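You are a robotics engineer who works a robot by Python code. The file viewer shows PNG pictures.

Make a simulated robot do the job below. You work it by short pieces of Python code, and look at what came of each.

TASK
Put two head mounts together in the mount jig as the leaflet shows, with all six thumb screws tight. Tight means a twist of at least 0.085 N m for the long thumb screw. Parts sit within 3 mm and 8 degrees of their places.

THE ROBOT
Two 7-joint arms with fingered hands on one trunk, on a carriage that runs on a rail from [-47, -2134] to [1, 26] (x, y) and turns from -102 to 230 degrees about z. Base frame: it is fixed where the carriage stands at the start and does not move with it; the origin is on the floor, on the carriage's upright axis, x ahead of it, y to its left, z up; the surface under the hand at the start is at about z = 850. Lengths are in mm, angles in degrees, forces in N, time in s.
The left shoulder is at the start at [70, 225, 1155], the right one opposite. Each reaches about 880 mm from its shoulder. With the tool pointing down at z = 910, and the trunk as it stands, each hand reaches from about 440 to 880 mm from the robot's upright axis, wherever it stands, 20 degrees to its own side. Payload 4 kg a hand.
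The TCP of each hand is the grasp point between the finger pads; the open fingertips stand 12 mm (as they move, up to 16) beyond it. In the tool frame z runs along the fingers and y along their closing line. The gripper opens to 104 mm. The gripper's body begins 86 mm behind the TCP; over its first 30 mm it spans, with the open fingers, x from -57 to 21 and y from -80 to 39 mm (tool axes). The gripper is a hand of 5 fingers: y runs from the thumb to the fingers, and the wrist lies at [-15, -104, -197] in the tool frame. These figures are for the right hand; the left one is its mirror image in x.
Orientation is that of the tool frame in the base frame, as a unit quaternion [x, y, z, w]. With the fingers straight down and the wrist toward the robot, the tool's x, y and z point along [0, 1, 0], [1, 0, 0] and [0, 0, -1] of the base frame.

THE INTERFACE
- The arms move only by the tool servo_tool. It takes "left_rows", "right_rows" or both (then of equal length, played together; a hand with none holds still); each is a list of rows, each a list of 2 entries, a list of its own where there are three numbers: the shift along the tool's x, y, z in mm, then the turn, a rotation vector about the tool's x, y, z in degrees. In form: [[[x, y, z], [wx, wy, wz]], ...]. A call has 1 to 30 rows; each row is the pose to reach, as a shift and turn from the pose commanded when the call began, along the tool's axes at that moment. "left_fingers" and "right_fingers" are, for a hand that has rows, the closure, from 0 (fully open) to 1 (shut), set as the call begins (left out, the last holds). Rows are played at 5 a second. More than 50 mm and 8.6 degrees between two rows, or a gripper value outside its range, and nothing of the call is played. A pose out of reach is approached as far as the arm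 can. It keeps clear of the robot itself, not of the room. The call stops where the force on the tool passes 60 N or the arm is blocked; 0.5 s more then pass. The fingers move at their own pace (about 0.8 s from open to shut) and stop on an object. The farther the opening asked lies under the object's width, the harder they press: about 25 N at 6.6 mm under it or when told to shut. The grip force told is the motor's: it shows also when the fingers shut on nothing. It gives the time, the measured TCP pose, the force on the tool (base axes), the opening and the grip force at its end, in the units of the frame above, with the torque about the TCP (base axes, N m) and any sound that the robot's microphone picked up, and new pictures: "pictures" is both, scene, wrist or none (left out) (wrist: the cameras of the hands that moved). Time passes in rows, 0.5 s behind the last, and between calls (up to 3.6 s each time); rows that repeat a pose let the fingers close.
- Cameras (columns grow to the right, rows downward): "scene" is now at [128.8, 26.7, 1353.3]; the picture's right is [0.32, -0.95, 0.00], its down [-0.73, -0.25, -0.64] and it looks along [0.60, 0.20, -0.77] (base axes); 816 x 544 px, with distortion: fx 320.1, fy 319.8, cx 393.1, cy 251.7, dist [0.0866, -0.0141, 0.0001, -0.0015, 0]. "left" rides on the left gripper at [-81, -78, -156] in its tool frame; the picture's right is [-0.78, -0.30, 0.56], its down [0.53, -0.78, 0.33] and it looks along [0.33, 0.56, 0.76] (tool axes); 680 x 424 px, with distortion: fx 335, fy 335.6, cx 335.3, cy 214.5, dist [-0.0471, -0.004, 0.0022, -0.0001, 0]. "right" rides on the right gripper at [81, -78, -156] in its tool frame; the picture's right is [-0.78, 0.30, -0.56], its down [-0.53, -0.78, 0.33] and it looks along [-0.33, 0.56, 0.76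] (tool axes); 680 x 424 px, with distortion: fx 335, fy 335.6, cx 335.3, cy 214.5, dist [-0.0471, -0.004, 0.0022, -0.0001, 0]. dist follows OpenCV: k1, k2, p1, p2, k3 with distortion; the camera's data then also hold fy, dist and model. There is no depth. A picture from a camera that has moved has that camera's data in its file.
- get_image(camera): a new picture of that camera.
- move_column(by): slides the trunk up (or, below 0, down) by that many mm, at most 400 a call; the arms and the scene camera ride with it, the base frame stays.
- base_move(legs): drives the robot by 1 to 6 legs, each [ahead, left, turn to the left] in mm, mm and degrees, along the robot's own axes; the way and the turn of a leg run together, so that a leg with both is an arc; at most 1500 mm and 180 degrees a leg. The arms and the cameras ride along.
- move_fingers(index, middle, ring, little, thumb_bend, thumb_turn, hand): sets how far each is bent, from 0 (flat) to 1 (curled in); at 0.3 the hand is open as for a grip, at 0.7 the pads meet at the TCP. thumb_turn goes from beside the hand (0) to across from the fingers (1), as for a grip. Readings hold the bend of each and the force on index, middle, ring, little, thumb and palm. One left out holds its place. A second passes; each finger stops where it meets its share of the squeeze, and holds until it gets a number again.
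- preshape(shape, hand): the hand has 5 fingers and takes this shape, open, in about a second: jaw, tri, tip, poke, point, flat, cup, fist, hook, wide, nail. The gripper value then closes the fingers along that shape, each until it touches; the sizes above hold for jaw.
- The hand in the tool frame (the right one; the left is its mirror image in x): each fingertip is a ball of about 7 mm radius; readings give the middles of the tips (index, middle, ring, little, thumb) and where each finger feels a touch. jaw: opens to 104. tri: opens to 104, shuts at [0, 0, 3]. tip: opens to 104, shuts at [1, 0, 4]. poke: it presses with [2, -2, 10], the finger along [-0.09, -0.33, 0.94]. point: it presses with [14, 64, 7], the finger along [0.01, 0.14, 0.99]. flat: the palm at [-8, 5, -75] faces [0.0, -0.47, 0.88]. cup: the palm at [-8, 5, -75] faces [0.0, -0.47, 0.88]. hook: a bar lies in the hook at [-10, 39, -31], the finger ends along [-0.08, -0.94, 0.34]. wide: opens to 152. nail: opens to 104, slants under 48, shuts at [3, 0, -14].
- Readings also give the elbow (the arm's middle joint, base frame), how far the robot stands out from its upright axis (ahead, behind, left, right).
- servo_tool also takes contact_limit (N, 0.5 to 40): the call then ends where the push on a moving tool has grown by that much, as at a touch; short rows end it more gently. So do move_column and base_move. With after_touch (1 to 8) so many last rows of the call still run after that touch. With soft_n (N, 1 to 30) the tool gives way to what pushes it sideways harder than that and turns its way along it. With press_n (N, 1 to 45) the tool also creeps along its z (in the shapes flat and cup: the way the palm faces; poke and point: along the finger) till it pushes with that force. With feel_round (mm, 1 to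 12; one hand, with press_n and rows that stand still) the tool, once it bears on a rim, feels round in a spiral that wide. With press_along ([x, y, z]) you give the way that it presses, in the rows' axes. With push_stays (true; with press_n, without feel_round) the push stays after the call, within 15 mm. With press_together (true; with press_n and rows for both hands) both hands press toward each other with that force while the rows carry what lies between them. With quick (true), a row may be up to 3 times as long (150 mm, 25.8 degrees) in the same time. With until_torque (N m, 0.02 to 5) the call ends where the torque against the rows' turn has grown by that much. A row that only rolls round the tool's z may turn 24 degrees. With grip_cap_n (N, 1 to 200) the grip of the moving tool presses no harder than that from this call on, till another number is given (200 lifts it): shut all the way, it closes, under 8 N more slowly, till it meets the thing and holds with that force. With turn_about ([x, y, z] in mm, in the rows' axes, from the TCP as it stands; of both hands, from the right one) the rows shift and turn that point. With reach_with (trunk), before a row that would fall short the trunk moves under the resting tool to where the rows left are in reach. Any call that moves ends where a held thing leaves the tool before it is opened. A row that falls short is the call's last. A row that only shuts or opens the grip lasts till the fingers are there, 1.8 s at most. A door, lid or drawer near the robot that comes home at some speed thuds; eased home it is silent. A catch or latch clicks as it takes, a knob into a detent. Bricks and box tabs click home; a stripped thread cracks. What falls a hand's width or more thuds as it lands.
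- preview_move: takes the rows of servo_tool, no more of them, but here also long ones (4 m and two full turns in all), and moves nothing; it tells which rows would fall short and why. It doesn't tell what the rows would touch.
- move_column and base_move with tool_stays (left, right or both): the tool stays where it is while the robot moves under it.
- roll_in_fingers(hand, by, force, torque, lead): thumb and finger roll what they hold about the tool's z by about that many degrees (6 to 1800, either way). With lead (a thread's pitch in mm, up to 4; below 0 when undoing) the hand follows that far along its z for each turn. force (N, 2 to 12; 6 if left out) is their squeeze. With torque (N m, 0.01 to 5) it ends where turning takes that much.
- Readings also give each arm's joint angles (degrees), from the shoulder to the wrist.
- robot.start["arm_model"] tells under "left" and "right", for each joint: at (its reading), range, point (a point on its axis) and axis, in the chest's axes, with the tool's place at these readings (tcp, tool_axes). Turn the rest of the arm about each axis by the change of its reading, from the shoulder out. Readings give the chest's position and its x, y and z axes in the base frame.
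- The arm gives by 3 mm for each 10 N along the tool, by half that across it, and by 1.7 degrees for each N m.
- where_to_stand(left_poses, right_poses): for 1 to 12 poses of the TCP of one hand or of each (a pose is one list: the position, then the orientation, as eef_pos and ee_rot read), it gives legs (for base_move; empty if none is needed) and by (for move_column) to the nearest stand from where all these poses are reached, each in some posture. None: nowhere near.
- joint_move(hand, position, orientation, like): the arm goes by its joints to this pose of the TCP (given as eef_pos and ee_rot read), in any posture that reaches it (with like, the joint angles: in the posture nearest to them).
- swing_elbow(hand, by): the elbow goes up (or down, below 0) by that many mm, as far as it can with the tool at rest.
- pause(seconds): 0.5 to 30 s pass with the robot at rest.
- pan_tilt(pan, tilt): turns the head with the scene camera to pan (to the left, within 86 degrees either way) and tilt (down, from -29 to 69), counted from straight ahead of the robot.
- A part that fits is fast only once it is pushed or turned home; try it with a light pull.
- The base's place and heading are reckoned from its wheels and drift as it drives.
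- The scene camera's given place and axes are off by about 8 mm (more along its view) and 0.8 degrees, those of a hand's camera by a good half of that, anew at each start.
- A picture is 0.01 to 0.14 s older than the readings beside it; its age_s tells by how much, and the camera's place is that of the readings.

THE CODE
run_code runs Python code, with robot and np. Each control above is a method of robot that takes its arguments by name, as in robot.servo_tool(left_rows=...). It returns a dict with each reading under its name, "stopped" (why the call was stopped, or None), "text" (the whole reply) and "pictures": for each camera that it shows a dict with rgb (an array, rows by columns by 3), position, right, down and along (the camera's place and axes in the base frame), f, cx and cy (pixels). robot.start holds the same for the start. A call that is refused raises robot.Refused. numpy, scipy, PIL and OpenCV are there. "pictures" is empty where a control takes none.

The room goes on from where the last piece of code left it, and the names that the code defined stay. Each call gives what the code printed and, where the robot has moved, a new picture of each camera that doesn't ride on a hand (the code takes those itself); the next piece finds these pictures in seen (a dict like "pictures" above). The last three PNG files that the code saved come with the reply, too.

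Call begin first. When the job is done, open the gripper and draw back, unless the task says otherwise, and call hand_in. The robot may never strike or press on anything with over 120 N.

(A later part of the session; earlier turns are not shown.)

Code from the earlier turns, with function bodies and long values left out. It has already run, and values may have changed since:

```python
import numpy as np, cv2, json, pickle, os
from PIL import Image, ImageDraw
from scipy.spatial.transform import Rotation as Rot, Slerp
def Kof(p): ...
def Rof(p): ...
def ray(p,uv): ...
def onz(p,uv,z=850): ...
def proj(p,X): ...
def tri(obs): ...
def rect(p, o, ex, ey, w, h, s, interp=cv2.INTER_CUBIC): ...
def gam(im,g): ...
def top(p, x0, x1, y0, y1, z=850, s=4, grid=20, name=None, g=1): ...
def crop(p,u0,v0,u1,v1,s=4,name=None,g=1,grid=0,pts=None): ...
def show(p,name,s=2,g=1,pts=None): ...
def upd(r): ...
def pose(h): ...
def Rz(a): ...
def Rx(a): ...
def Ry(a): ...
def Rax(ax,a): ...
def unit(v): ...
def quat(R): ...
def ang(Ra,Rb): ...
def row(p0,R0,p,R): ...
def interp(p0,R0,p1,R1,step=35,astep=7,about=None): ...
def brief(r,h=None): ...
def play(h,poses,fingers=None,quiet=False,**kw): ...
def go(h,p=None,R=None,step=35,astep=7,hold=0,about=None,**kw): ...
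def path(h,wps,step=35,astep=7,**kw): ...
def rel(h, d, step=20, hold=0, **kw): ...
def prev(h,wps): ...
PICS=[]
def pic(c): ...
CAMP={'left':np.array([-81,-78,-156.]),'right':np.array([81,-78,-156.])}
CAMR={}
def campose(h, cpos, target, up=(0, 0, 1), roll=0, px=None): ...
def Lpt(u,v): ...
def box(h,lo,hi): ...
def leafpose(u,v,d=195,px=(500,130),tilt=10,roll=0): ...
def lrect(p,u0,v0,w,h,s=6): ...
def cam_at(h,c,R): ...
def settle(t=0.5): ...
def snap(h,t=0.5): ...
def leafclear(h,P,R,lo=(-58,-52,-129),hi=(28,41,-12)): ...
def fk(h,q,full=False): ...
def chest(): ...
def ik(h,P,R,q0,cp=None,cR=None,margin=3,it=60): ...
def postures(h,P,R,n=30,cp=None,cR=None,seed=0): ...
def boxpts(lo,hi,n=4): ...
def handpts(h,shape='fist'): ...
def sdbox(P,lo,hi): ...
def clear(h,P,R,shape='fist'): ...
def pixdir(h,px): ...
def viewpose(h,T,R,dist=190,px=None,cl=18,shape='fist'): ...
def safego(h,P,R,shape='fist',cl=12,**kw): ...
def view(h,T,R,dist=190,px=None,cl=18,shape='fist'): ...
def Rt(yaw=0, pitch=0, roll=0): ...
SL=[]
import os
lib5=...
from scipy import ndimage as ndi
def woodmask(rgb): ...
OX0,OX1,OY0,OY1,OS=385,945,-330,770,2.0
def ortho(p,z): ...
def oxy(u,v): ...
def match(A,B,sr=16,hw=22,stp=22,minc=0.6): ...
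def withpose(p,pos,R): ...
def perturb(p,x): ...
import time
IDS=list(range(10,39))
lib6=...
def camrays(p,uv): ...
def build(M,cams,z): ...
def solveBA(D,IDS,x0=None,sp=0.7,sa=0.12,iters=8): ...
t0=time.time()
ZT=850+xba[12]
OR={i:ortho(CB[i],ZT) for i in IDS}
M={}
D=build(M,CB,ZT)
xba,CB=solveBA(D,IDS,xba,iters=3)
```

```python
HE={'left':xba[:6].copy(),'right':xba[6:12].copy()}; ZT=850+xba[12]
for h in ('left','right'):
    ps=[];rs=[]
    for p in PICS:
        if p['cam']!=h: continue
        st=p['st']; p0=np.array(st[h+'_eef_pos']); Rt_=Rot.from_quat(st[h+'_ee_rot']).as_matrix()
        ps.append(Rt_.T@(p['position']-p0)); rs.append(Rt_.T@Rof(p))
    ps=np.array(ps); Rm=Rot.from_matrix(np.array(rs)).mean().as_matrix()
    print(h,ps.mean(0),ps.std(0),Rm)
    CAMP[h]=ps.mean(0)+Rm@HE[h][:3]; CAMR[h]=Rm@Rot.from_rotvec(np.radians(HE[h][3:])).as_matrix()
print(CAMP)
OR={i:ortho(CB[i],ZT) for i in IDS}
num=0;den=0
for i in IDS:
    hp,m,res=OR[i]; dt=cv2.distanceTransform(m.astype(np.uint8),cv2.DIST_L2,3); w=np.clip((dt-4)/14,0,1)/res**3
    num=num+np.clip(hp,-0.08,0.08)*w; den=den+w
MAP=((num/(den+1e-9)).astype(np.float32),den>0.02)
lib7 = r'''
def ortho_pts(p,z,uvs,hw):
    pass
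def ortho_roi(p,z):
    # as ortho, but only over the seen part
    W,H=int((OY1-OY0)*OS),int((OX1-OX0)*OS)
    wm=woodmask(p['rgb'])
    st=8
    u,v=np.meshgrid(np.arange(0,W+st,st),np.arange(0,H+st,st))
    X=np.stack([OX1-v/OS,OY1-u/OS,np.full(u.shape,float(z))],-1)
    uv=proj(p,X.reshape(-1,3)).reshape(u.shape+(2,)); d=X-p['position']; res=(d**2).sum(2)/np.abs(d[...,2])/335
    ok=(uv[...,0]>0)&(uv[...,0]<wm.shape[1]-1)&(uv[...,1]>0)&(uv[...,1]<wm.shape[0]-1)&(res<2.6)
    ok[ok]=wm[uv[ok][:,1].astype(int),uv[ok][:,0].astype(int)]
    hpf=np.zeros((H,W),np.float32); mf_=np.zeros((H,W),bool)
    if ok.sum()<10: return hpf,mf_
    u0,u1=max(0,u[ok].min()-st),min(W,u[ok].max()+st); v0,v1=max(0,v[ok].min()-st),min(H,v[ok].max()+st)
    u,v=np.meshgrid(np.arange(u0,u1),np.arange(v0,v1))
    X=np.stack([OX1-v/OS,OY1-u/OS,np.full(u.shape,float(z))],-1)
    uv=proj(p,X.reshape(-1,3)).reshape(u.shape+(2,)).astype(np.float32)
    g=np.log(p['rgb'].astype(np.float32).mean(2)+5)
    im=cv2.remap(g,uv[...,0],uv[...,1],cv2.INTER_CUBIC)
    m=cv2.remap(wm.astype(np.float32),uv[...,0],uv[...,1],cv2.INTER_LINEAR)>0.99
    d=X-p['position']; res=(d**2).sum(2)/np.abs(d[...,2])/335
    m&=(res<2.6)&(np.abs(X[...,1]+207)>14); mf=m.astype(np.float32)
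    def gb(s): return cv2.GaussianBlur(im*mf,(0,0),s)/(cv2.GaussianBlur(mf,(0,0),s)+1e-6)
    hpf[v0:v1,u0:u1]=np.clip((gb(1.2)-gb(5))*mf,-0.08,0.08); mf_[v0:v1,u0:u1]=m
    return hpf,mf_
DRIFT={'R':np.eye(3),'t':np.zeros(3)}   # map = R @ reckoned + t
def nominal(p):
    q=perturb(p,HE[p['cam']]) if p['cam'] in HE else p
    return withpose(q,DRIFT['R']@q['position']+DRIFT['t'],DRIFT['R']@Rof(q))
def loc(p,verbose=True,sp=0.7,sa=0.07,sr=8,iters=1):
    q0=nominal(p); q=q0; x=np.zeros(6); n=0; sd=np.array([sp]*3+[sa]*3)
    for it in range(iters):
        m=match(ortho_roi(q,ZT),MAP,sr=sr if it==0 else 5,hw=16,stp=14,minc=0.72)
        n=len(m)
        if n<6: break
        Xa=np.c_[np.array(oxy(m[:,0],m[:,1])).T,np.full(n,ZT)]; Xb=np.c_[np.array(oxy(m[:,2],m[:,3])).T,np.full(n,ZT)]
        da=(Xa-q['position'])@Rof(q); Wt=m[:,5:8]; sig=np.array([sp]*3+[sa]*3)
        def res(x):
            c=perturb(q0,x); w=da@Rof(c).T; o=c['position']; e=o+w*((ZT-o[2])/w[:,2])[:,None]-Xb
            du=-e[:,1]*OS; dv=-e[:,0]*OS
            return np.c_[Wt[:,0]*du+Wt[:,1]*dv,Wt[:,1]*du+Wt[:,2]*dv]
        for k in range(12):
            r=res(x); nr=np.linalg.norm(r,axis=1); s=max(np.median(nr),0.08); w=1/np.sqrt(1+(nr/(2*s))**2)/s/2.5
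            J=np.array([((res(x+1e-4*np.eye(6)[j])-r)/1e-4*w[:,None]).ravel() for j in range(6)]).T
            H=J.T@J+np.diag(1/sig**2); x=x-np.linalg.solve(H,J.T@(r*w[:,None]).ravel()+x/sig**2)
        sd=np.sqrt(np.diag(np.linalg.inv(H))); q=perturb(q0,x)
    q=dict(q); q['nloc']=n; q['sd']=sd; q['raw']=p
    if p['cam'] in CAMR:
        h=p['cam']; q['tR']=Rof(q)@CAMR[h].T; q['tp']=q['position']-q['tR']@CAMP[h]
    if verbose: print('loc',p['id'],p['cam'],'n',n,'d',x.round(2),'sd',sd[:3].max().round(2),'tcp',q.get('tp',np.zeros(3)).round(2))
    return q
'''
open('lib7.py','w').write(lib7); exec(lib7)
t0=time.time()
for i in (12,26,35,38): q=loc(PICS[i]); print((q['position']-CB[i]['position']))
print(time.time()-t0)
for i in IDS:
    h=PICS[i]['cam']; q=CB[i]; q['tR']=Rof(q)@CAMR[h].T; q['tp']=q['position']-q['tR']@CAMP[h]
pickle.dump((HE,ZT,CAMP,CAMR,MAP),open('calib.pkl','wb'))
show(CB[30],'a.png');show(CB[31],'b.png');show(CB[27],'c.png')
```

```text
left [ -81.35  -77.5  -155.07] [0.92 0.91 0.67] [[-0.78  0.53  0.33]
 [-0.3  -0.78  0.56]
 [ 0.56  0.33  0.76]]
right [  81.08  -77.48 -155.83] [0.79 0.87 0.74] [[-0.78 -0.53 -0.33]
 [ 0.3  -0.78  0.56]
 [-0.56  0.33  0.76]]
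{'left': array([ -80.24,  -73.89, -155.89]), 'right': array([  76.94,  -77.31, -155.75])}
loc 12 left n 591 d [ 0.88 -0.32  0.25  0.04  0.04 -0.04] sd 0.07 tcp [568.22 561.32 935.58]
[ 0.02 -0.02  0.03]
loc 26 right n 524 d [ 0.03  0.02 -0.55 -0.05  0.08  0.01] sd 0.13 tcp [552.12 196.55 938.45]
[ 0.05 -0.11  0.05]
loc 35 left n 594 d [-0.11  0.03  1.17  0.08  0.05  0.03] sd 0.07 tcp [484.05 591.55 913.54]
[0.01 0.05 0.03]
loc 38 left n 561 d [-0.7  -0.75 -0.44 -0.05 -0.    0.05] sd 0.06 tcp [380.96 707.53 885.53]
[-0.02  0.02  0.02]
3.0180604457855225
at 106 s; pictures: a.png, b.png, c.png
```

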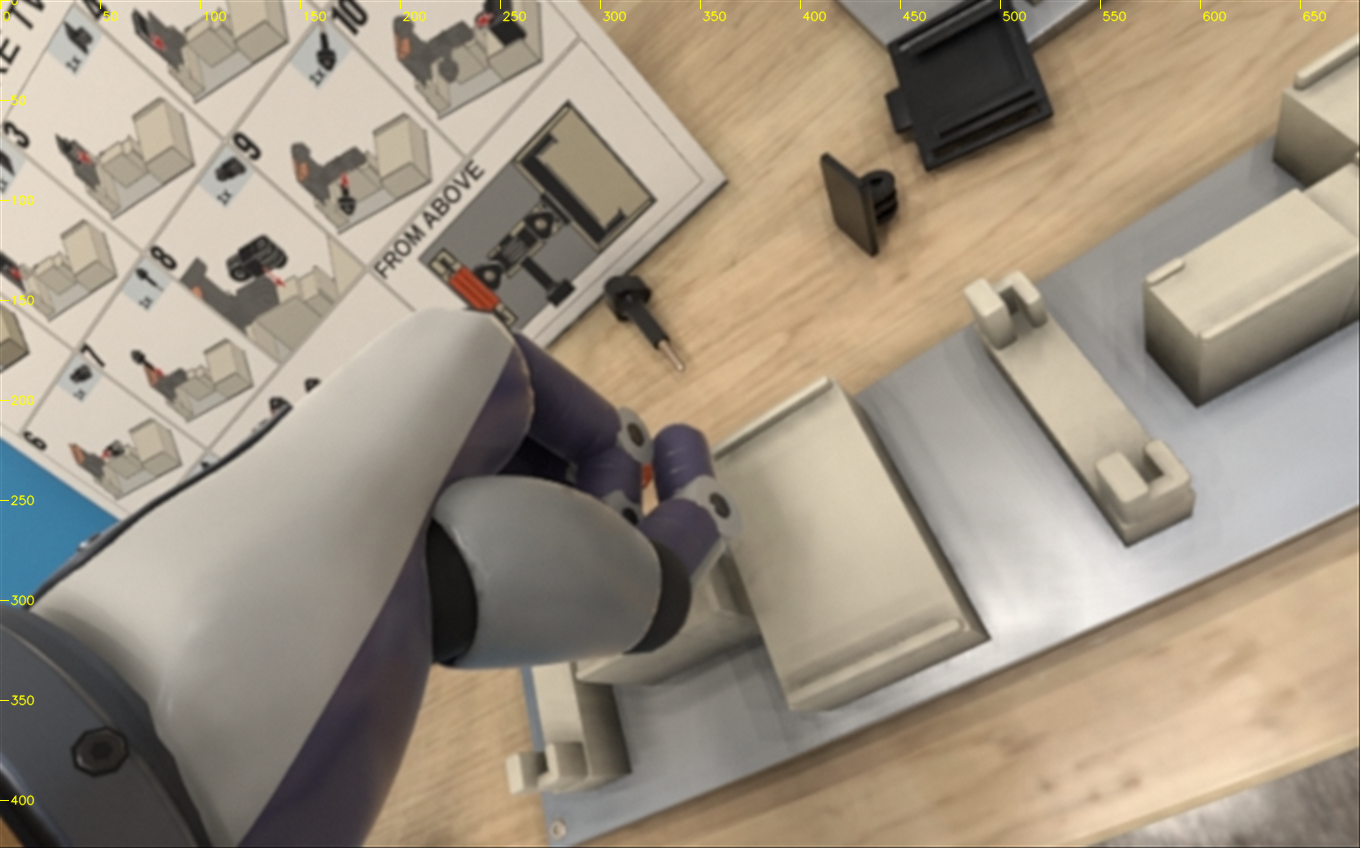

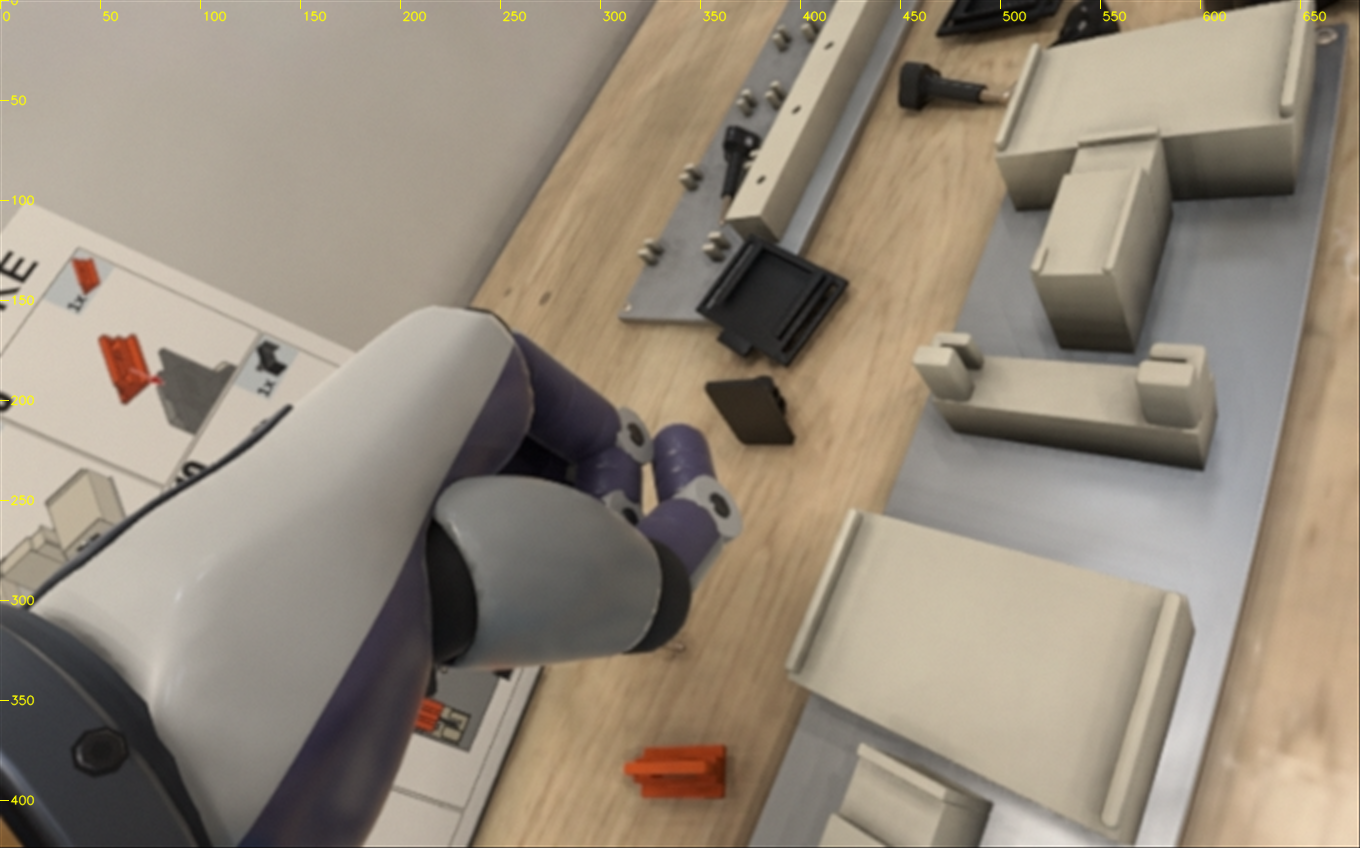

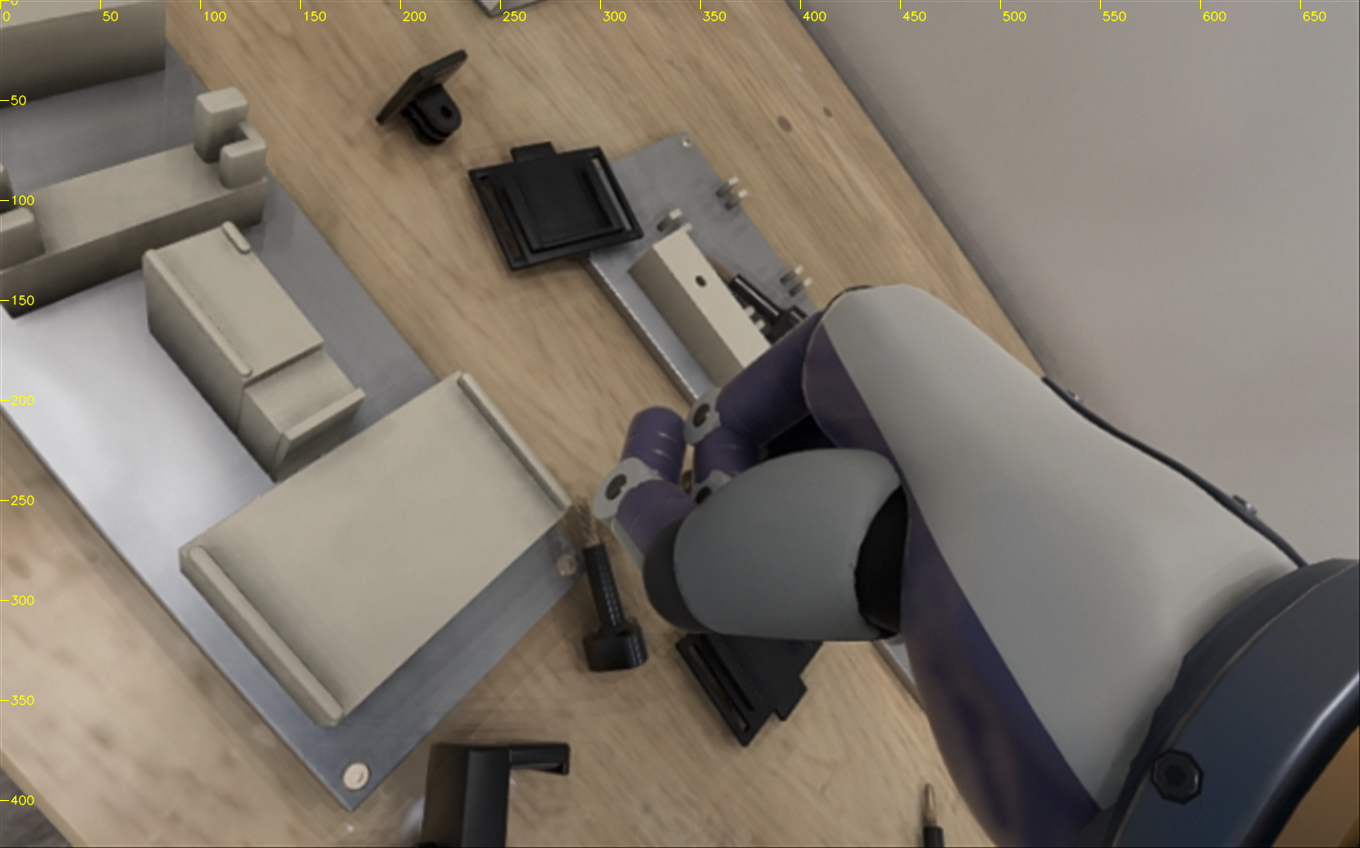

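```python
def T(name,*o):
    X,e=tri([(CB[i] if not isinstance(i,dict) else i,uv) for i,uv in o]); print(name,X.round(1),np.round(e,1)); return X
T('link top near-left',(27,(73,130)),(26,(150,245)),(30,(598,170)),(31,(557,137)))
T('link top far-left',(27,(114,113)),(26,(195,239)),(30,(572,143)),(31,(516,137)))
T('link bottom near-left',(27,(75,164)),(26,(135,272)),(30,(598,202)),(31,(567,175)))
T('step near',(27,(122,191)),(26,(170,319)),(31,(573,85)))
T('step far',(27,(161,172)),(26,(214,307)),(31,(535,87)))
T('endwall far',(27,(181,197)),(26,(223,336)),(31,(540,68)))
T('slot bottom near-left',(30,(564,273)),(31,(602,234)))
T('slot bottom near-right',(27,(8,158)),(26,(79,250)),(30,(596,258)))
T('slot top near-left',(26,(74,206)),(30,(562,257)),(31,(600,216)))
T('clampB top near-left',(27,(90,277)),(26,(96,407)),(31,(650,60)))
T('clampB top far-left',(27,(231,188)),(26,(271,336)),(31,(499,78)))
T('clampA top near-right',(26,(46,126)),(30,(484,306)),(31,(593,298)))
T('clampA bottom near-right',(26,(47,157)),(30,(495,319)),(31,(597,315)))
T('post tall far top',(26,(211,182)),(30,(490,146)),(31,(469,177)),(27,(110,49)))
T('post short far top',(26,(207,203)),(30,(515,144)),(31,(482,169)),(27,(119,72)))
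T('screw near right',(27,(178,388)),(19,(62,132)),(31,(663,18)))
T('screw far left',(12,(492,296)),(35,(490,206)))
T('screw near left',(30,(279,415)),(35,(560,305)))
ims=[top(CB[i],420,560,90,330,z=905,s=3.3,grid=20) for i in (27,26,30,32)]
Image.fromarray(np.vstack([np.hstack(ims[:2]),np.hstack(ims[2:])])).save('a.png')
```

```text
link top near-left [480.1 243.4 903.5] [1.7 1.2 3.6 1.5]
link top far-left [501.7 242.9 903.6] [0.6 2.5 2.2 0.6]
link bottom near-left [479.5 243.3 864.7] [0.2 0.2 0.5 0.6]
step near [478.6 204.6 903.3] [0.4 0.3 0.6]
step far [500.2 203.4 904.1] [0.1 1.3 1.1]
endwall far [500.1 187.2 903.9] [1.1 1.4 0.2]
slot bottom near-left [454.6 280.5 864. ] [0.2 0.2]
slot bottom near-right [454.9 262.8 863.7] [1.  0.7 1.5]
slot top near-left [455.5 279.5 885.5] [3.  5.4 2.9]
clampB top near-left [444.1 180.3 892.7] [2.7 2.5 0.4]
clampB top far-left [532.9 177.6 891.8] [0.4 0.5 0.8]
clampA top near-right [449.6 325.1 893.4] [4.  5.9 3.3]
clampA bottom near-right [449.  326.  863.2] [0.5 0.1 0.7]
post tall far top [520.9 275.2 909.1] [0.7 2.5 2.7 0.5]
post short far top [518.  264.4 902.5] [0.6 1.6 2.8 2.3]
screw near right [442.3 107.5 862.9] [0.8 0.4 0.9]
screw far left [540.9 501.7 863.7] [0. 0.]
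screw near left [451.2 503.5 863. ] [0.3 0.5]
at 106 s; pictures: a.png
```

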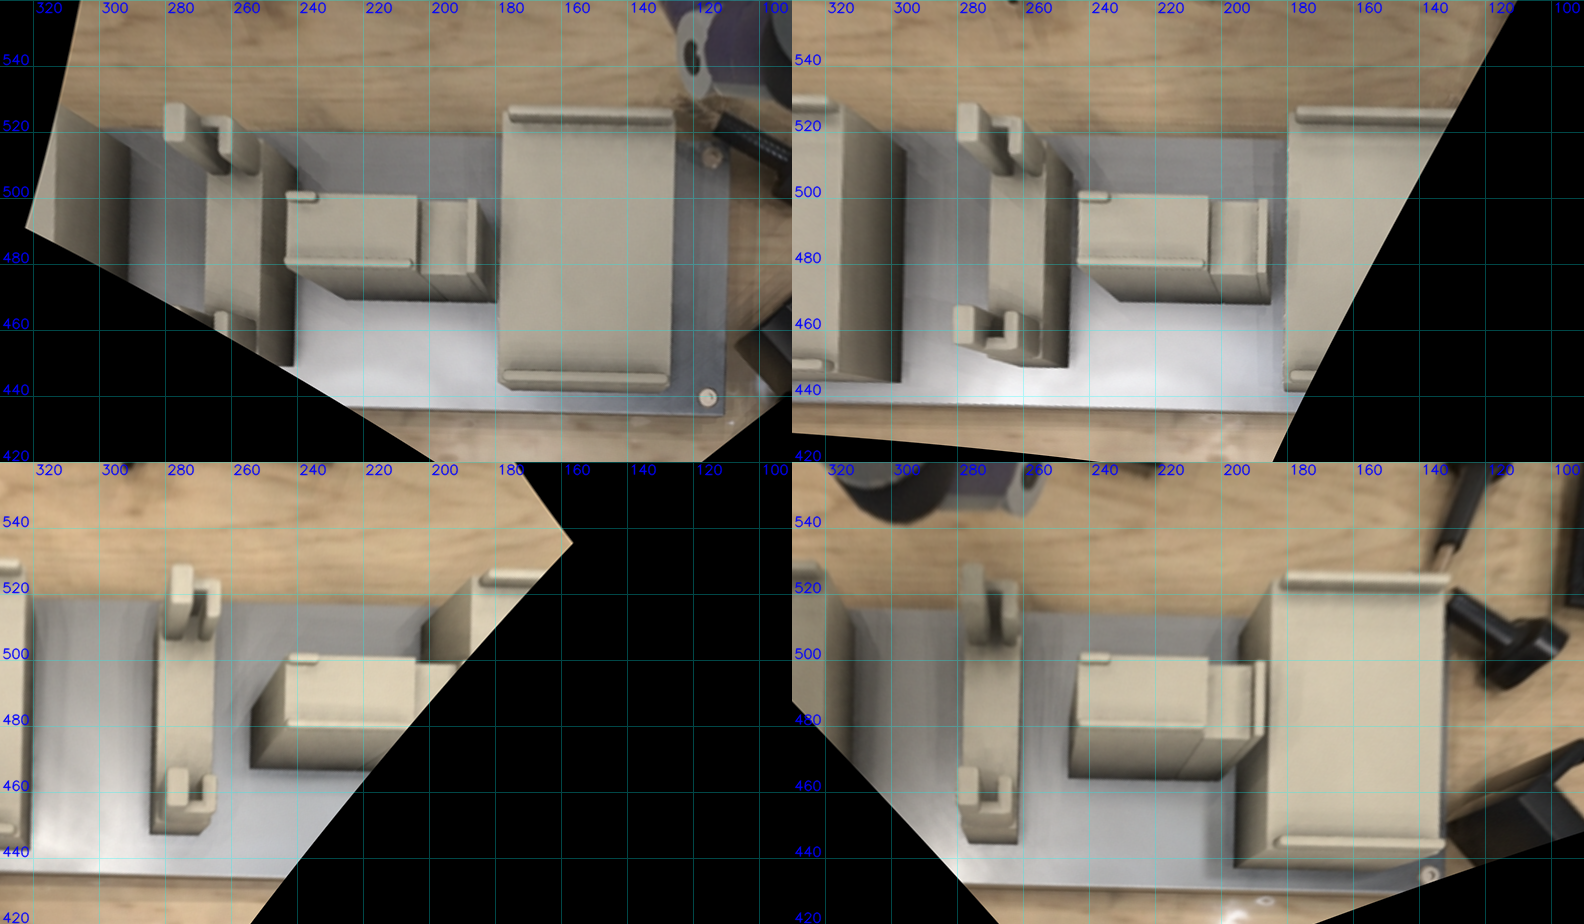

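```python
lib8 = r'''
class Prim:
    # convex polygon (counter-clockwise not needed) in the two axes other than ax, extruded from a0 to a1
    def __init__(s,poly,ax,a0,a1,tag='k'):
        poly=np.array(poly,float); n=len(poly); o=[i for i in range(3) if i!=ax]
        V=np.zeros((2*n,3)); V[:n,o]=poly; V[n:,o]=poly; V[:n,ax]=min(a0,a1); V[n:,ax]=max(a0,a1)
        s.V=V; s.n=n; s.ax=ax; s.o=o; s.poly=poly; s.tag=tag; s._N=None
    def planes(s):
        if s._N is None:
            n=s.n; d=np.roll(s.poly,-1,0)-s.poly; nn=np.c_[d[:,1],-d[:,0]]; nn/=np.linalg.norm(nn,axis=1)[:,None]+1e-12
            if (nn*(s.poly-s.poly.mean(0))).sum()<0: nn=-nn
            N=np.zeros((n+2,3)); N[:n,s.o]=nn; N[n,s.ax]=-1; N[n+1,s.ax]=1
            D=np.r_[(N[:n]*s.V[:n]).sum(1),-s.V[0,s.ax],s.V[n,s.ax]]
            s._N=(N,D)
        return s._N
    def edges(s):
        n=s.n; N,D=s.planes(); E=[]
        for i in range(n):
            j=(i+1)%n; E+=[(i,j,i,n,1),(n+i,n+j,i,n+1,1),(j,n+j,i,j,N[i]@N[j]<0.8)]
        return E
def Box(x0,x1,y0,y1,z0,z1,tag='k'): return Prim([[x0,y0],[x1,y0],[x1,y1],[x0,y1]],2,z0,z1,tag)
def circ(c,r,n=20,a0=0,a1=360):
    a=np.radians(np.linspace(a0,a1,n,endpoint=(a1-a0)<360)); return np.c_[c[0]+r*np.cos(a),c[1]+r*np.sin(a)]
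def Cyl(c,r,ax,a0,a1,n=20,tag='k'): return Prim(circ(c,r,n),ax,a0,a1,tag)
def cast(prims,o,d):
    T=np.full(len(d),np.inf); Nn=np.zeros((len(d),3)); I=np.full(len(d),-1)
    for k,pr in enumerate(prims):
        if pr.tag=='hole': continue
        N,D=pr.planes(); den=d@N.T; num=D-N@o
        with np.errstate(divide='ignore',invalid='ignore'): t=num/den
        tin=np.where(den<0,t,-np.inf); tout=np.where(den>0,t,np.inf).min(1); a=tin.argmax(1); ti=tin[np.arange(len(d)),a]
        hit=(ti<tout)&(ti>0)&(ti<T); T[hit]=ti[hit]; Nn[hit]=N[a[hit]]; I[hit]=k
    return T,Nn,I
def samples(prims,R,t,cam,ds=1.5,occ=None):
    o=R.T@(cam['position']-t); S=[]; off=0
    for k,pr in enumerate(prims):
        N,D=pr.planes(); fr=N@o-D>0
        for i,j,a,b,sh in pr.edges():
            if pr.tag=='hole':
                if not((b==pr.n and fr[b]) or (b==pr.n+1 and fr[b])) or j-i==pr.n: continue
            elif not(fr[a]!=fr[b] or (sh and fr[a] and fr[b])): continue
            L=np.linalg.norm(pr.V[j]-pr.V[i])
            if L<0.2: continue
            m=max(1,int(L/ds)); tt=(np.arange(m)+0.5)/m
            S.append(np.c_[np.full(m,off+i),np.full(m,off+j),tt,np.full(m,k)])
        off+=len(pr.V)
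    S=np.concatenate(S); V=np.concatenate([p.V for p in prims]); i=S[:,0].astype(int); j=S[:,1].astype(int); tt=S[:,2:3]; kk=S[:,3].astype(int)
    X=V[i]*(1-tt)+V[j]*tt; e=V[j]-V[i]; e/=np.linalg.norm(e,axis=1)[:,None]
    d=X-o; dist=np.linalg.norm(d,axis=1); d/=dist[:,None]; sd=np.cross(e,d); ln=np.linalg.norm(sd,axis=1); sd/=ln[:,None]+1e-9
    def c(sg):
        dd=X+sg*0.04*sd-o; return cast(prims,o,dd/np.linalg.norm(dd,axis=1)[:,None])
    Ta,Na,Ia=c(1); Tb,Nb,Ib=c(-1)
    near=np.minimum(Ta,Tb)
    with np.errstate(invalid='ignore'):
        jump=np.nan_to_num(np.abs(Ta-Tb),nan=0,posinf=1e3)
    tags=np.array([p.tag for p in prims]+['bg']); hole=tags[kk]=='hole'
    ok=(np.abs(near-dist)<0.8)&((jump>0.8)|((Na*Nb).sum(1)<0.8)|(tags[Ia]!=tags[Ib])|hole)&(ln>0.25)
    sil=np.where(np.isinf(Ta),1,np.where(np.isinf(Tb),-1,0))   # outward side
    Xw=X@R.T+t
    if occ:
        for op,oR,ot in occ:
            To,_,_=cast(op,oR.T@(cam['position']-ot),d@R.T@oR); ok&=To>dist-0.7
    uv=proj(cam,Xw); n2=proj(cam,(X+0.3*sd)@R.T+t)-uv; e2=proj(cam,(X+0.3*e)@R.T+t)-uv
    e2/=np.linalg.norm(e2,axis=1)[:,None]+1e-9; nn=np.c_[-e2[:,1],e2[:,0]]; nn*=np.sign((nn*n2).sum(1))[:,None]
    nn[sil<0]*=-1
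    h,w=cam['rgb'].shape[:2]; ok&=(uv[:,0]>3)&(uv[:,0]<w-4)&(uv[:,1]>3)&(uv[:,1]<h-4)
    return dict(i=i[ok],j=j[ok],t=tt[ok],uv=uv[ok],n=nn[ok],sil=(sil!=0)[ok],tag=tags[kk][ok],X=X[ok])
def grayof(cam):
    if 'gray' not in cam: cam['gray']=cv2.GaussianBlur(cam['rgb'].astype(np.float32),(0,0),0.5)
    return cam['gray']
def search(cam,s,r,thr,dark,silonly=False):
    g=grayof(cam); o=np.arange(-r-2,r+2.01,0.25)
    P=s['uv'][:,None,:]+o[None,:,None]*s['n'][:,None,:]; tg=np.c_[-s['n'][:,1],s['n'][:,0]][:,None,:]
    pr=0
    for k in (-0.7,0,0.7):
        Q=(P+k*tg).astype(np.float32); pr=pr+cv2.remap(g,Q[...,0],Q[...,1],cv2.INTER_CUBIC,borderMode=cv2.BORDER_REPLICATE)/3
    d=(pr[:,4:]-pr[:,:-4]); oo=o[2:-2]; mag=np.linalg.norm(d,axis=2)/1.73; lum=pr.mean(2)
    if dark is not None:
        isd=s['sil']&(s['tag']=='k'); bad=(d.sum(2)<0)|(np.c_[lum[:,:1],lum[:,:1],lum[:,:1],lum[:,:1],lum[:,:-8]]>dark)
        mag=np.where(isd[:,None]&bad,0,mag)
    pk=(mag>=np.roll(mag,1,1))&(mag>=np.roll(mag,-1,1))&(np.abs(oo)<=r)
    sc=np.where(pk,np.sqrt(mag)*np.exp(-0.5*(oo/(0.8*r))**2),0); a=sc.argmax(1); ar=np.arange(len(a)); a=np.clip(a,1,len(oo)-2)
    m0,m1,m2=mag[ar,a-1],mag[ar,a],mag[ar,a+1]; off=oo[a]+0.25*np.clip(0.5*(m0-m2)/(m0-2*m1+m2-1e-9),-1,1)
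    w=np.where(sc.max(1)>0,np.clip((m1-thr)/(2*thr),0,1),0)
    if silonly: w=w*(s['sil']|(s['tag']=='hole'))
    if 'mask' in cam:
        w=w*(~cam['mask'][s['uv'][:,1].round().astype(int),s['uv'][:,0].round().astype(int)])
    return off,w
def fit(mfun,par,free,R,t,cams,dof='xyzabc',rs=(4,3,2,1.5,1.2),thr=4,dark=None,ds=1.5,occ=None,silonly=False,prior=None,verbose=True,psig=None,body=False):
    # cams: list of pictures; an entry may be (picture,Rv,tv): the part's pose in that view is (Rv,tv)*(R,t)
    par=dict(par); R=np.array(R,float); t=np.array(t,float); D=['xyzabc'.index(c) for c in dof]
    cams=[c if isinstance(c,tuple) else (c,np.eye(3),np.zeros(3)) for c in cams]
    acc=np.zeros(len(D)+len(free)); sig=np.r_[[(psig or [10,10,10,15,15,15])[k] for k in D],[(prior or {}).get(k,2.0) for k in free]]
    for r in rs:
        prims=mfun(par); V=np.concatenate([p.V for p in prims]); dV=[]
        for k in D:
            ax=R[:,k%3] if body else np.eye(3)[k%3]
            dV.append(np.tile(ax,(len(V),1)) if k<3 else np.radians(1)*np.cross(ax,V@R.T))
        for k in free:
            q=dict(par); q[k]+=0.01; dV.append((np.concatenate([p.V for p in mfun(q)])-V)@R.T/0.01)
        dV=np.array(dV); Js=[];es=[];ws=[]
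        for cam,Rv,tv in cams:
            s=samples(prims,Rv@R,Rv@t+tv,cam,ds,occ)
            if len(s['uv'])==0: continue
            off,w=search(cam,s,r,thr,dark,silonly); X=(s['X']@R.T+t)@Rv.T+tv
            G=np.stack([((proj(cam,X+0.05*Rv[:,k])-s['uv'])*s['n']).sum(1)/0.05 for k in range(3)],1)
            dX=dV[:,s['i']]*(1-s['t'])+dV[:,s['j']]*s['t']
            Js.append(np.einsum('pnk,nk->np',dX,G)); es.append(off); ws.append(w)
        J=np.concatenate(Js); e=np.concatenate(es); w0=np.concatenate(ws); x=np.zeros(J.shape[1])
        for k in range(8):
            rr=e-J@x; w=w0/(1+(rr/(0.35*r))**2)**(1 if k<3 else 2)/0.5**2/3
            H=(J.T*w)@J+np.diag(1/sig**2); x=np.linalg.solve(H,(J.T*w)@e-acc/sig**2)
        acc+=x; d6=np.zeros(6); d6[D]=x[:len(D)]
        if body: d6=np.r_[R@d6[:3],R@d6[3:]]
        t=t+d6[:3]; R=Rot.from_rotvec(np.radians(d6[3:])).as_matrix()@R
        for k,v in zip(free,x[len(D):]): par[k]+=v
    sd=np.sqrt(np.diag(np.linalg.inv(H))); rr=e-J@x
    fit.score=float((w0*(np.abs(rr)<0.6)).sum()/len(rr)); fit.sd=sd
    if verbose:
        print('fit n=%d good=%.2f rms=%.2f t=%s eul=%s sd=%s'%(len(e),fit.score,np.sqrt((w*rr**2).sum()/w.sum()),t.round(2),Rot.from_matrix(R).as_euler('xyz',degrees=True).round(1),sd[:len(D)].round(2)))
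        if free: print('  ',' '.join('%s=%.2f(%.2f)'%(k,par[k],s) for k,s in zip(free,sd[len(D):])))
    return par,R,t
def vcam(cam,T,size,s=None,up=None,N=500):
    # virtual pinhole view centred on T, size mm wide; returns picture-like dict
    a=unit(np.array(T,float)-cam['position']); dist=np.linalg.norm(np.array(T,float)-cam['position'])
    if up is None: up=(0,0,1) if abs(a[2])<0.93 else (1,0,0)
    r=unit(np.cross(a,up)); d=np.cross(a,r); f=N*dist/size
    u,v=np.meshgrid(np.arange(N),np.arange(N)); X=cam['position']+100*(a+((u-N/2)/f)[...,None]*r+((v-N/2)/f)[...,None]*d)
    uv=proj(cam,X.reshape(-1,3)).reshape(N,N,2).astype(np.float32)
    return dict(rgb=cv2.remap(cam['rgb'],uv[...,0],uv[...,1],cv2.INTER_LANCZOS4),position=cam['position'],right=r,down=d,along=a,f=f,fy=f,cx=N/2,cy=N/2,dist=np.zeros(5),id=cam.get('id',-1))
COLS=[(0,255,0),(255,0,255),(0,255,255),(255,255,0),(255,80,80),(80,160,255)]
def panel(cam,T,size,objs=(),g=0.6,N=500,up=None,pts=None,ds=None):
    vc=vcam(cam,T,size,up=up,N=N); im=gam(vc['rgb'],g).copy()
    for k,(prims,R,t) in enumerate(objs):
        s=samples(prims,R,t,vc,ds or size/110,occ=[o for m,o in enumerate(objs) if m!=k])
        for q in s['uv']: cv2.circle(im,(int(q[0]*4),int(q[1]*4)),3,COLS[k%6],-1,cv2.LINE_AA,2)
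    if pts is not None:
        for q in proj(vc,np.array(pts,float).reshape(-1,3)): cv2.drawMarker(im,(int(round(q[0])),int(round(q[1]))),(255,0,0),cv2.MARKER_CROSS,9,1)
    cv2.putText(im,str(cam.get('id','')),(4,16),0,0.5,(255,255,0),1,cv2.LINE_AA); panel.vc=vc
    return im
def sheet(ims,name='a.png',cols=3):
    ims=list(ims)
    while len(ims)%cols and len(ims)>cols: ims.append(np.zeros_like(ims[0]))
    Image.fromarray(np.vstack([np.hstack(ims[i:i+cols]) for i in range(0,len(ims),cols)])).save(name)
'''
open('lib8.py','w').write(lib8); exec(lib8)
# jig frame: x = along the mount (to the right, about -y), y = away from the robot, z up from the table; origin: station B slot
def station(P,o):
    g='j'; L=[]
    L.append(Box(o+P['s0'],o+P['s1'],-P['sw'],P['sw'],P['zp'],P['zs'],g))
    for sg in (1,-1):
        a,b=sorted((sg*P['pi'],sg*P['po'])); L.append(Box(o+P['t0'],o+P['t1'],a,b,P['zs'],P['zt'],g)); L.append(Box(o+P['h0'],o+P['h1'],a,b,P['zs'],P['zh'],g))
        a,b=sorted((sg*P['ei'],sg*P['po'])); L.append(Box(o+P['t1'],o+P['h0'],a,b,P['zs'],P['zh'],g))
        a,b=sorted((sg*P['ci'],sg*P['co'])); L.append(Box(o+P['r0'],o+P['r1'],a,b,P['zc'],P['zr'],g))
    L.append(Box(o+P['l0'],o+P['l1'],-P['lw'],P['lw'],P['zp'],P['zl'],g))
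    L.append(Box(o+P['l0'],o+P['n1'],-P['lw'],-P['li'],P['zl'],P['zn'],g)); L.append(Box(o+P['l0'],o+P['f1'],P['li'],P['lw'],P['zl'],P['zn'],g))
    L.append(Box(o+P['l1'],o+P['m1'],-P['lw'],P['lw'],P['zp'],P['zm'],g)); L.append(Box(o+P['m1'],o+P['m2'],-P['lw'],P['lw'],P['zp'],P['ze'],g))
    L.append(Box(o+P['c0'],o+P['c1'],-P['cw'],P['cw'],P['zp'],P['zc'],g))
    return L
def jigm(P): return station(P,0)+station(P,-P['D'])+[Box(P['b0'],P['b1'],-P['bw'],P['bw'],0,P['zp'],'p')]
JP=dict(s0=-9.5,s1=8.5,sw=36,zp=13,zs=34,pi=23.5,po=35,t0=-8.5,t1=-2,zt=58,h0=2.5,h1=7,zh=51,ei=31.5,ci=38.5,co=42,r0=92,r1=142,zc=41,zr=45,l0=27,l1=66.5,lw=11.2,zl=53,li=8.5,n1=65,f1=36,zn=55,m1=81,m2=83.5,zm=49,ze=53,c0=90,c1=143,cw=44,D=197,b0=-240,b1=169,bw=51)
JR=Rz(-90-1.29); Jt=np.array([491.2,270.7,ZT])
sheet([panel(CB[i],Jt+JR@[c,0,40],150,[(jigm(JP),JR,Jt)],g=1,N=520) for i,c in ((26,30),(27,70),(31,30),(35,-190),(34,-160),(36,-130))])
```

```text
at 106 s; pictures: a.png
```

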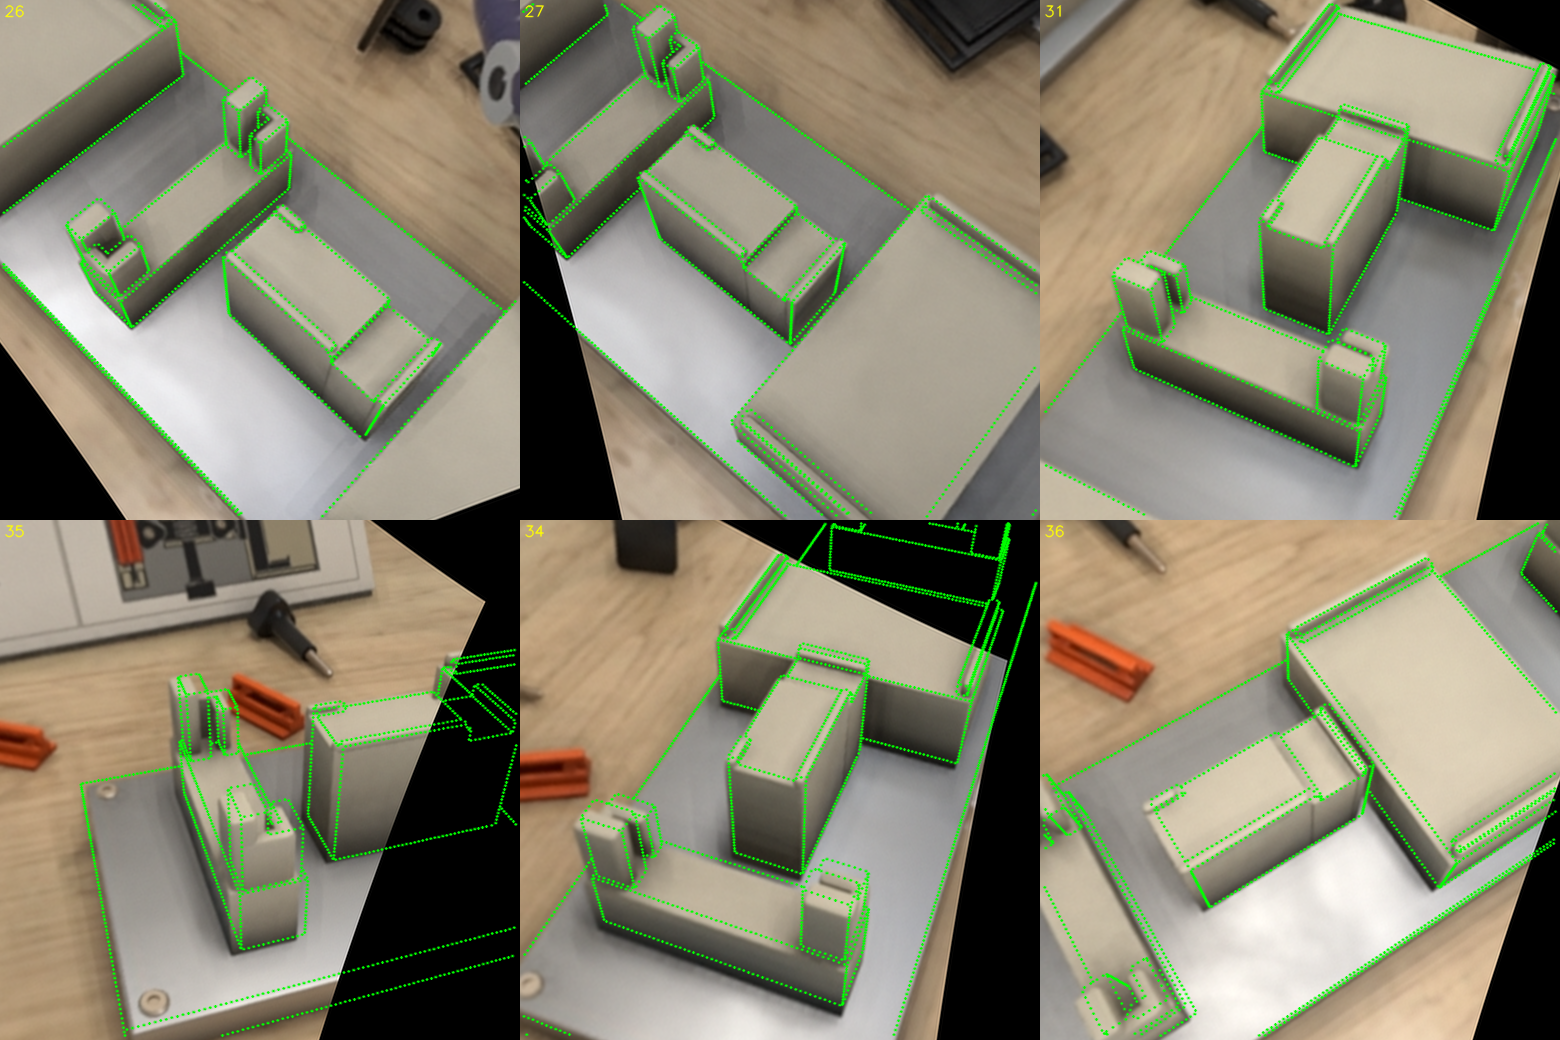

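```python
def polymask(pts):
    m=np.zeros((424,680),np.uint8); cv2.fillPoly(m,[np.array(pts,np.int32)],1); return ndi.binary_dilation(m,iterations=4)
FM={'left':polymask([(0,300),(145,200),(215,152),(250,155),(300,195),(320,203),(350,212),(372,255),(345,305),(325,328),(220,335),(185,424),(0,424)]),
    'right':polymask([(680,280),(650,275),(520,185),(452,140),(415,145),(345,195),(315,205),(296,255),(322,290),(340,316),(450,322),(495,424),(680,424)])}
for i in IDS: CB[i]['mask']=FM[CB[i]['cam']]
JP['D']=199.3; JP['ci']=39.5; JP['co']=43.5; JP['cw']=45; JP['zc']=42; JP['zr']=46; JP['zp']=12.7;JP['b0']=-242
jc=[CB[i] for i in (12,13,14,15,19,25,26,27,28,30,31,32,34,35,36)]
t0=time.time()
fr=[k for k in JP if k not in('l0',)]
JP,JR,Jt=fit(jigm,JP,fr,JR,Jt,jc,dof='xyc',rs=(4,3,2,2,1.5,1.5),thr=2,ds=2.0,prior={k:1.5 for k in fr})
print(time.time()-t0)
sheet([panel(CB[i],Jt+JR@[c,0,45],sz,[(jigm(JP),JR,Jt)],g=1,N=520) for i,c,sz in ((26,0,90),(26,55,80),(32,40,110),(35,-199,90),(34,-190,100),(27,115,130))])
```

```text
fit n=14509 good=0.71 rms=0.25 t=[491.1  270.47 850.54] eul=[  0.    0.  -91.3] sd=[0.01 0.03 0.  ]
   s0=-9.93(0.04) s1=8.65(0.04) sw=36.68(0.04) zp=12.08(0.04) zs=35.48(0.05) pi=24.49(0.03) po=35.93(0.04) t0=-8.72(0.05) t1=-2.27(0.05) zt=57.28(0.07) h0=3.22(0.05) h1=7.38(0.05) zh=50.34(0.07) ei=32.77(0.09) ci=40.32(0.02) co=43.20(0.02) r0=92.25(0.09) r1=144.27(0.11) zc=42.54(0.03) zr=47.34(0.04) l1=66.27(0.06) lw=11.19(0.02) zl=54.06(0.06) li=9.15(0.05) n1=65.05(0.16) f1=35.99(0.13) zn=55.93(0.06) m1=81.43(0.06) m2=84.20(0.05) zm=49.85(0.10) ze=52.62(0.08) c0=89.96(0.04) c1=145.68(0.04) cw=43.75(0.02) D=199.91(0.02) b0=-242.70(0.07) b1=170.24(0.07) bw=51.57(0.02)
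11.262502908706665
at 106 s; pictures: a.png
```

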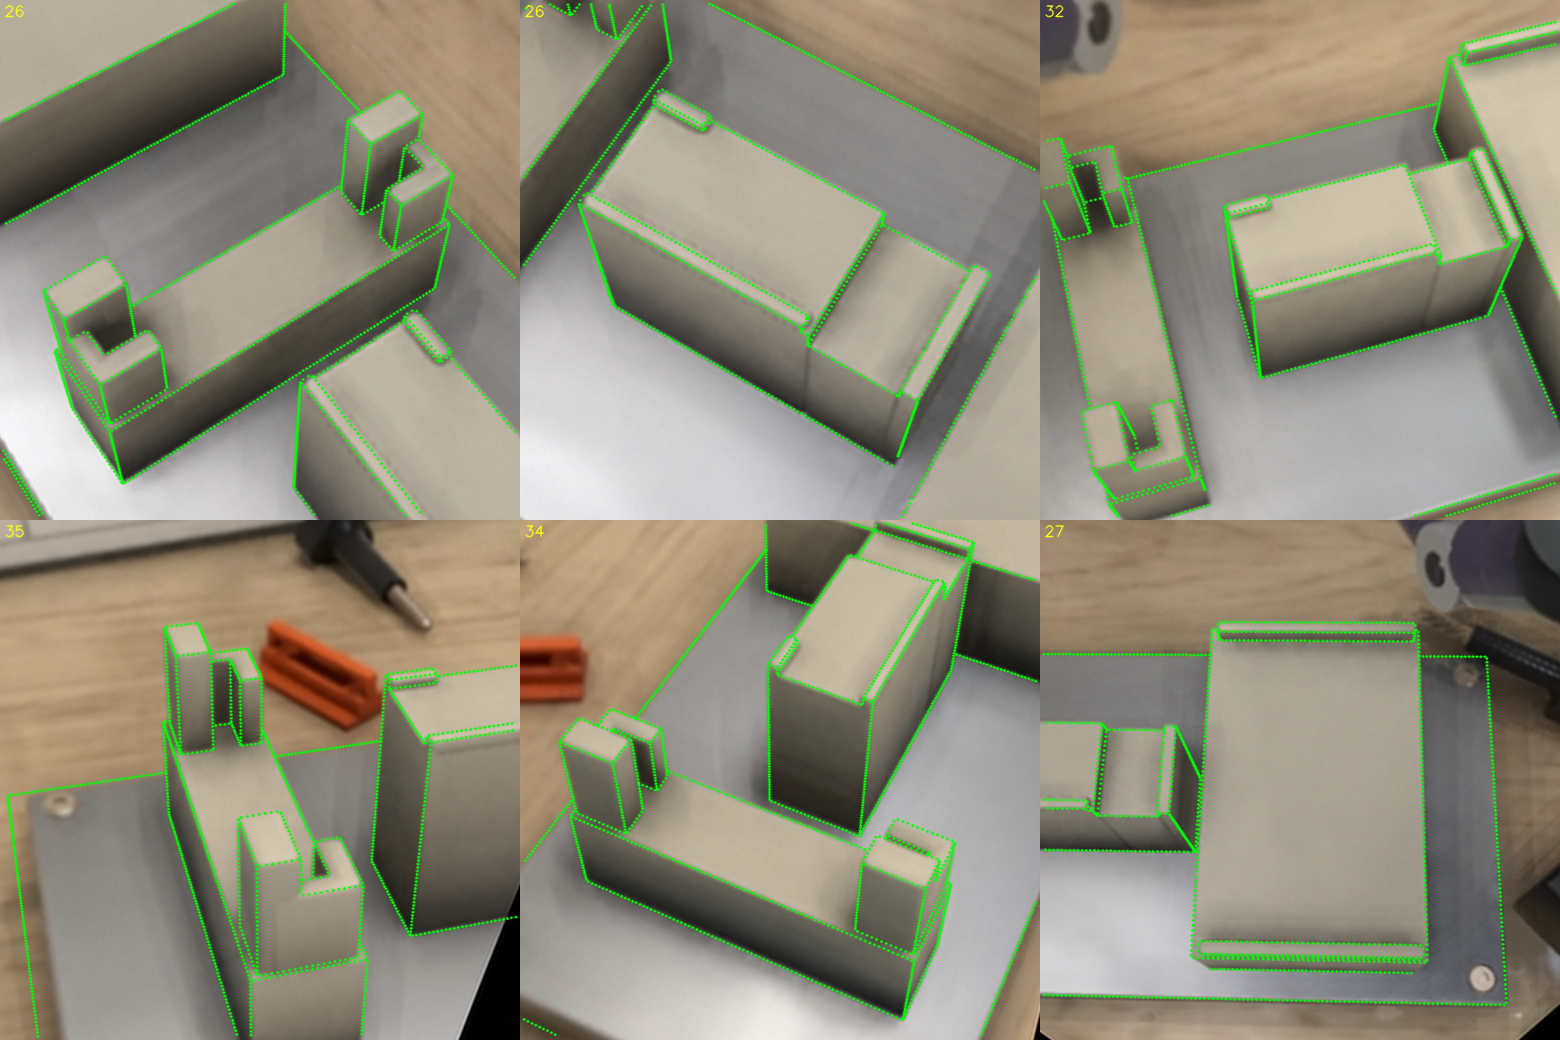

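```python
JP['b0']=-238
def best(T,n=6,cams=None,m=25):
    out=[]
    for c in (cams or CB.values()):
        uv=proj(c,T)
        if not(m<uv[0]<680-m and m<uv[1]<424-m): continue
        if 'mask' in c and c['mask'][int(uv[1]),int(uv[0])]: continue
        a=proj(c,np.array(T)+Rof(c)[:,0])-uv; b=proj(c,np.array(T)+np.cross(unit(T-c['position']),Rof(c)[:,0]))-uv
        out.append((np.linalg.norm(a)*np.linalg.norm(b),c))
    out.sort(key=lambda o:-o[0]); return [o[1] for o in out[:n]]
T1=np.array([640,215,862.]); T2=np.array([577,15,856.])
sheet([panel(c,T1,95,g=0.45,N=520) for c in best(T1)],'a.png')
sheet([panel(c,T2,95,g=0.45,N=520) for c in best(T2)],'b.png')
```

```text
at 106 s; pictures: a.png, b.png
```

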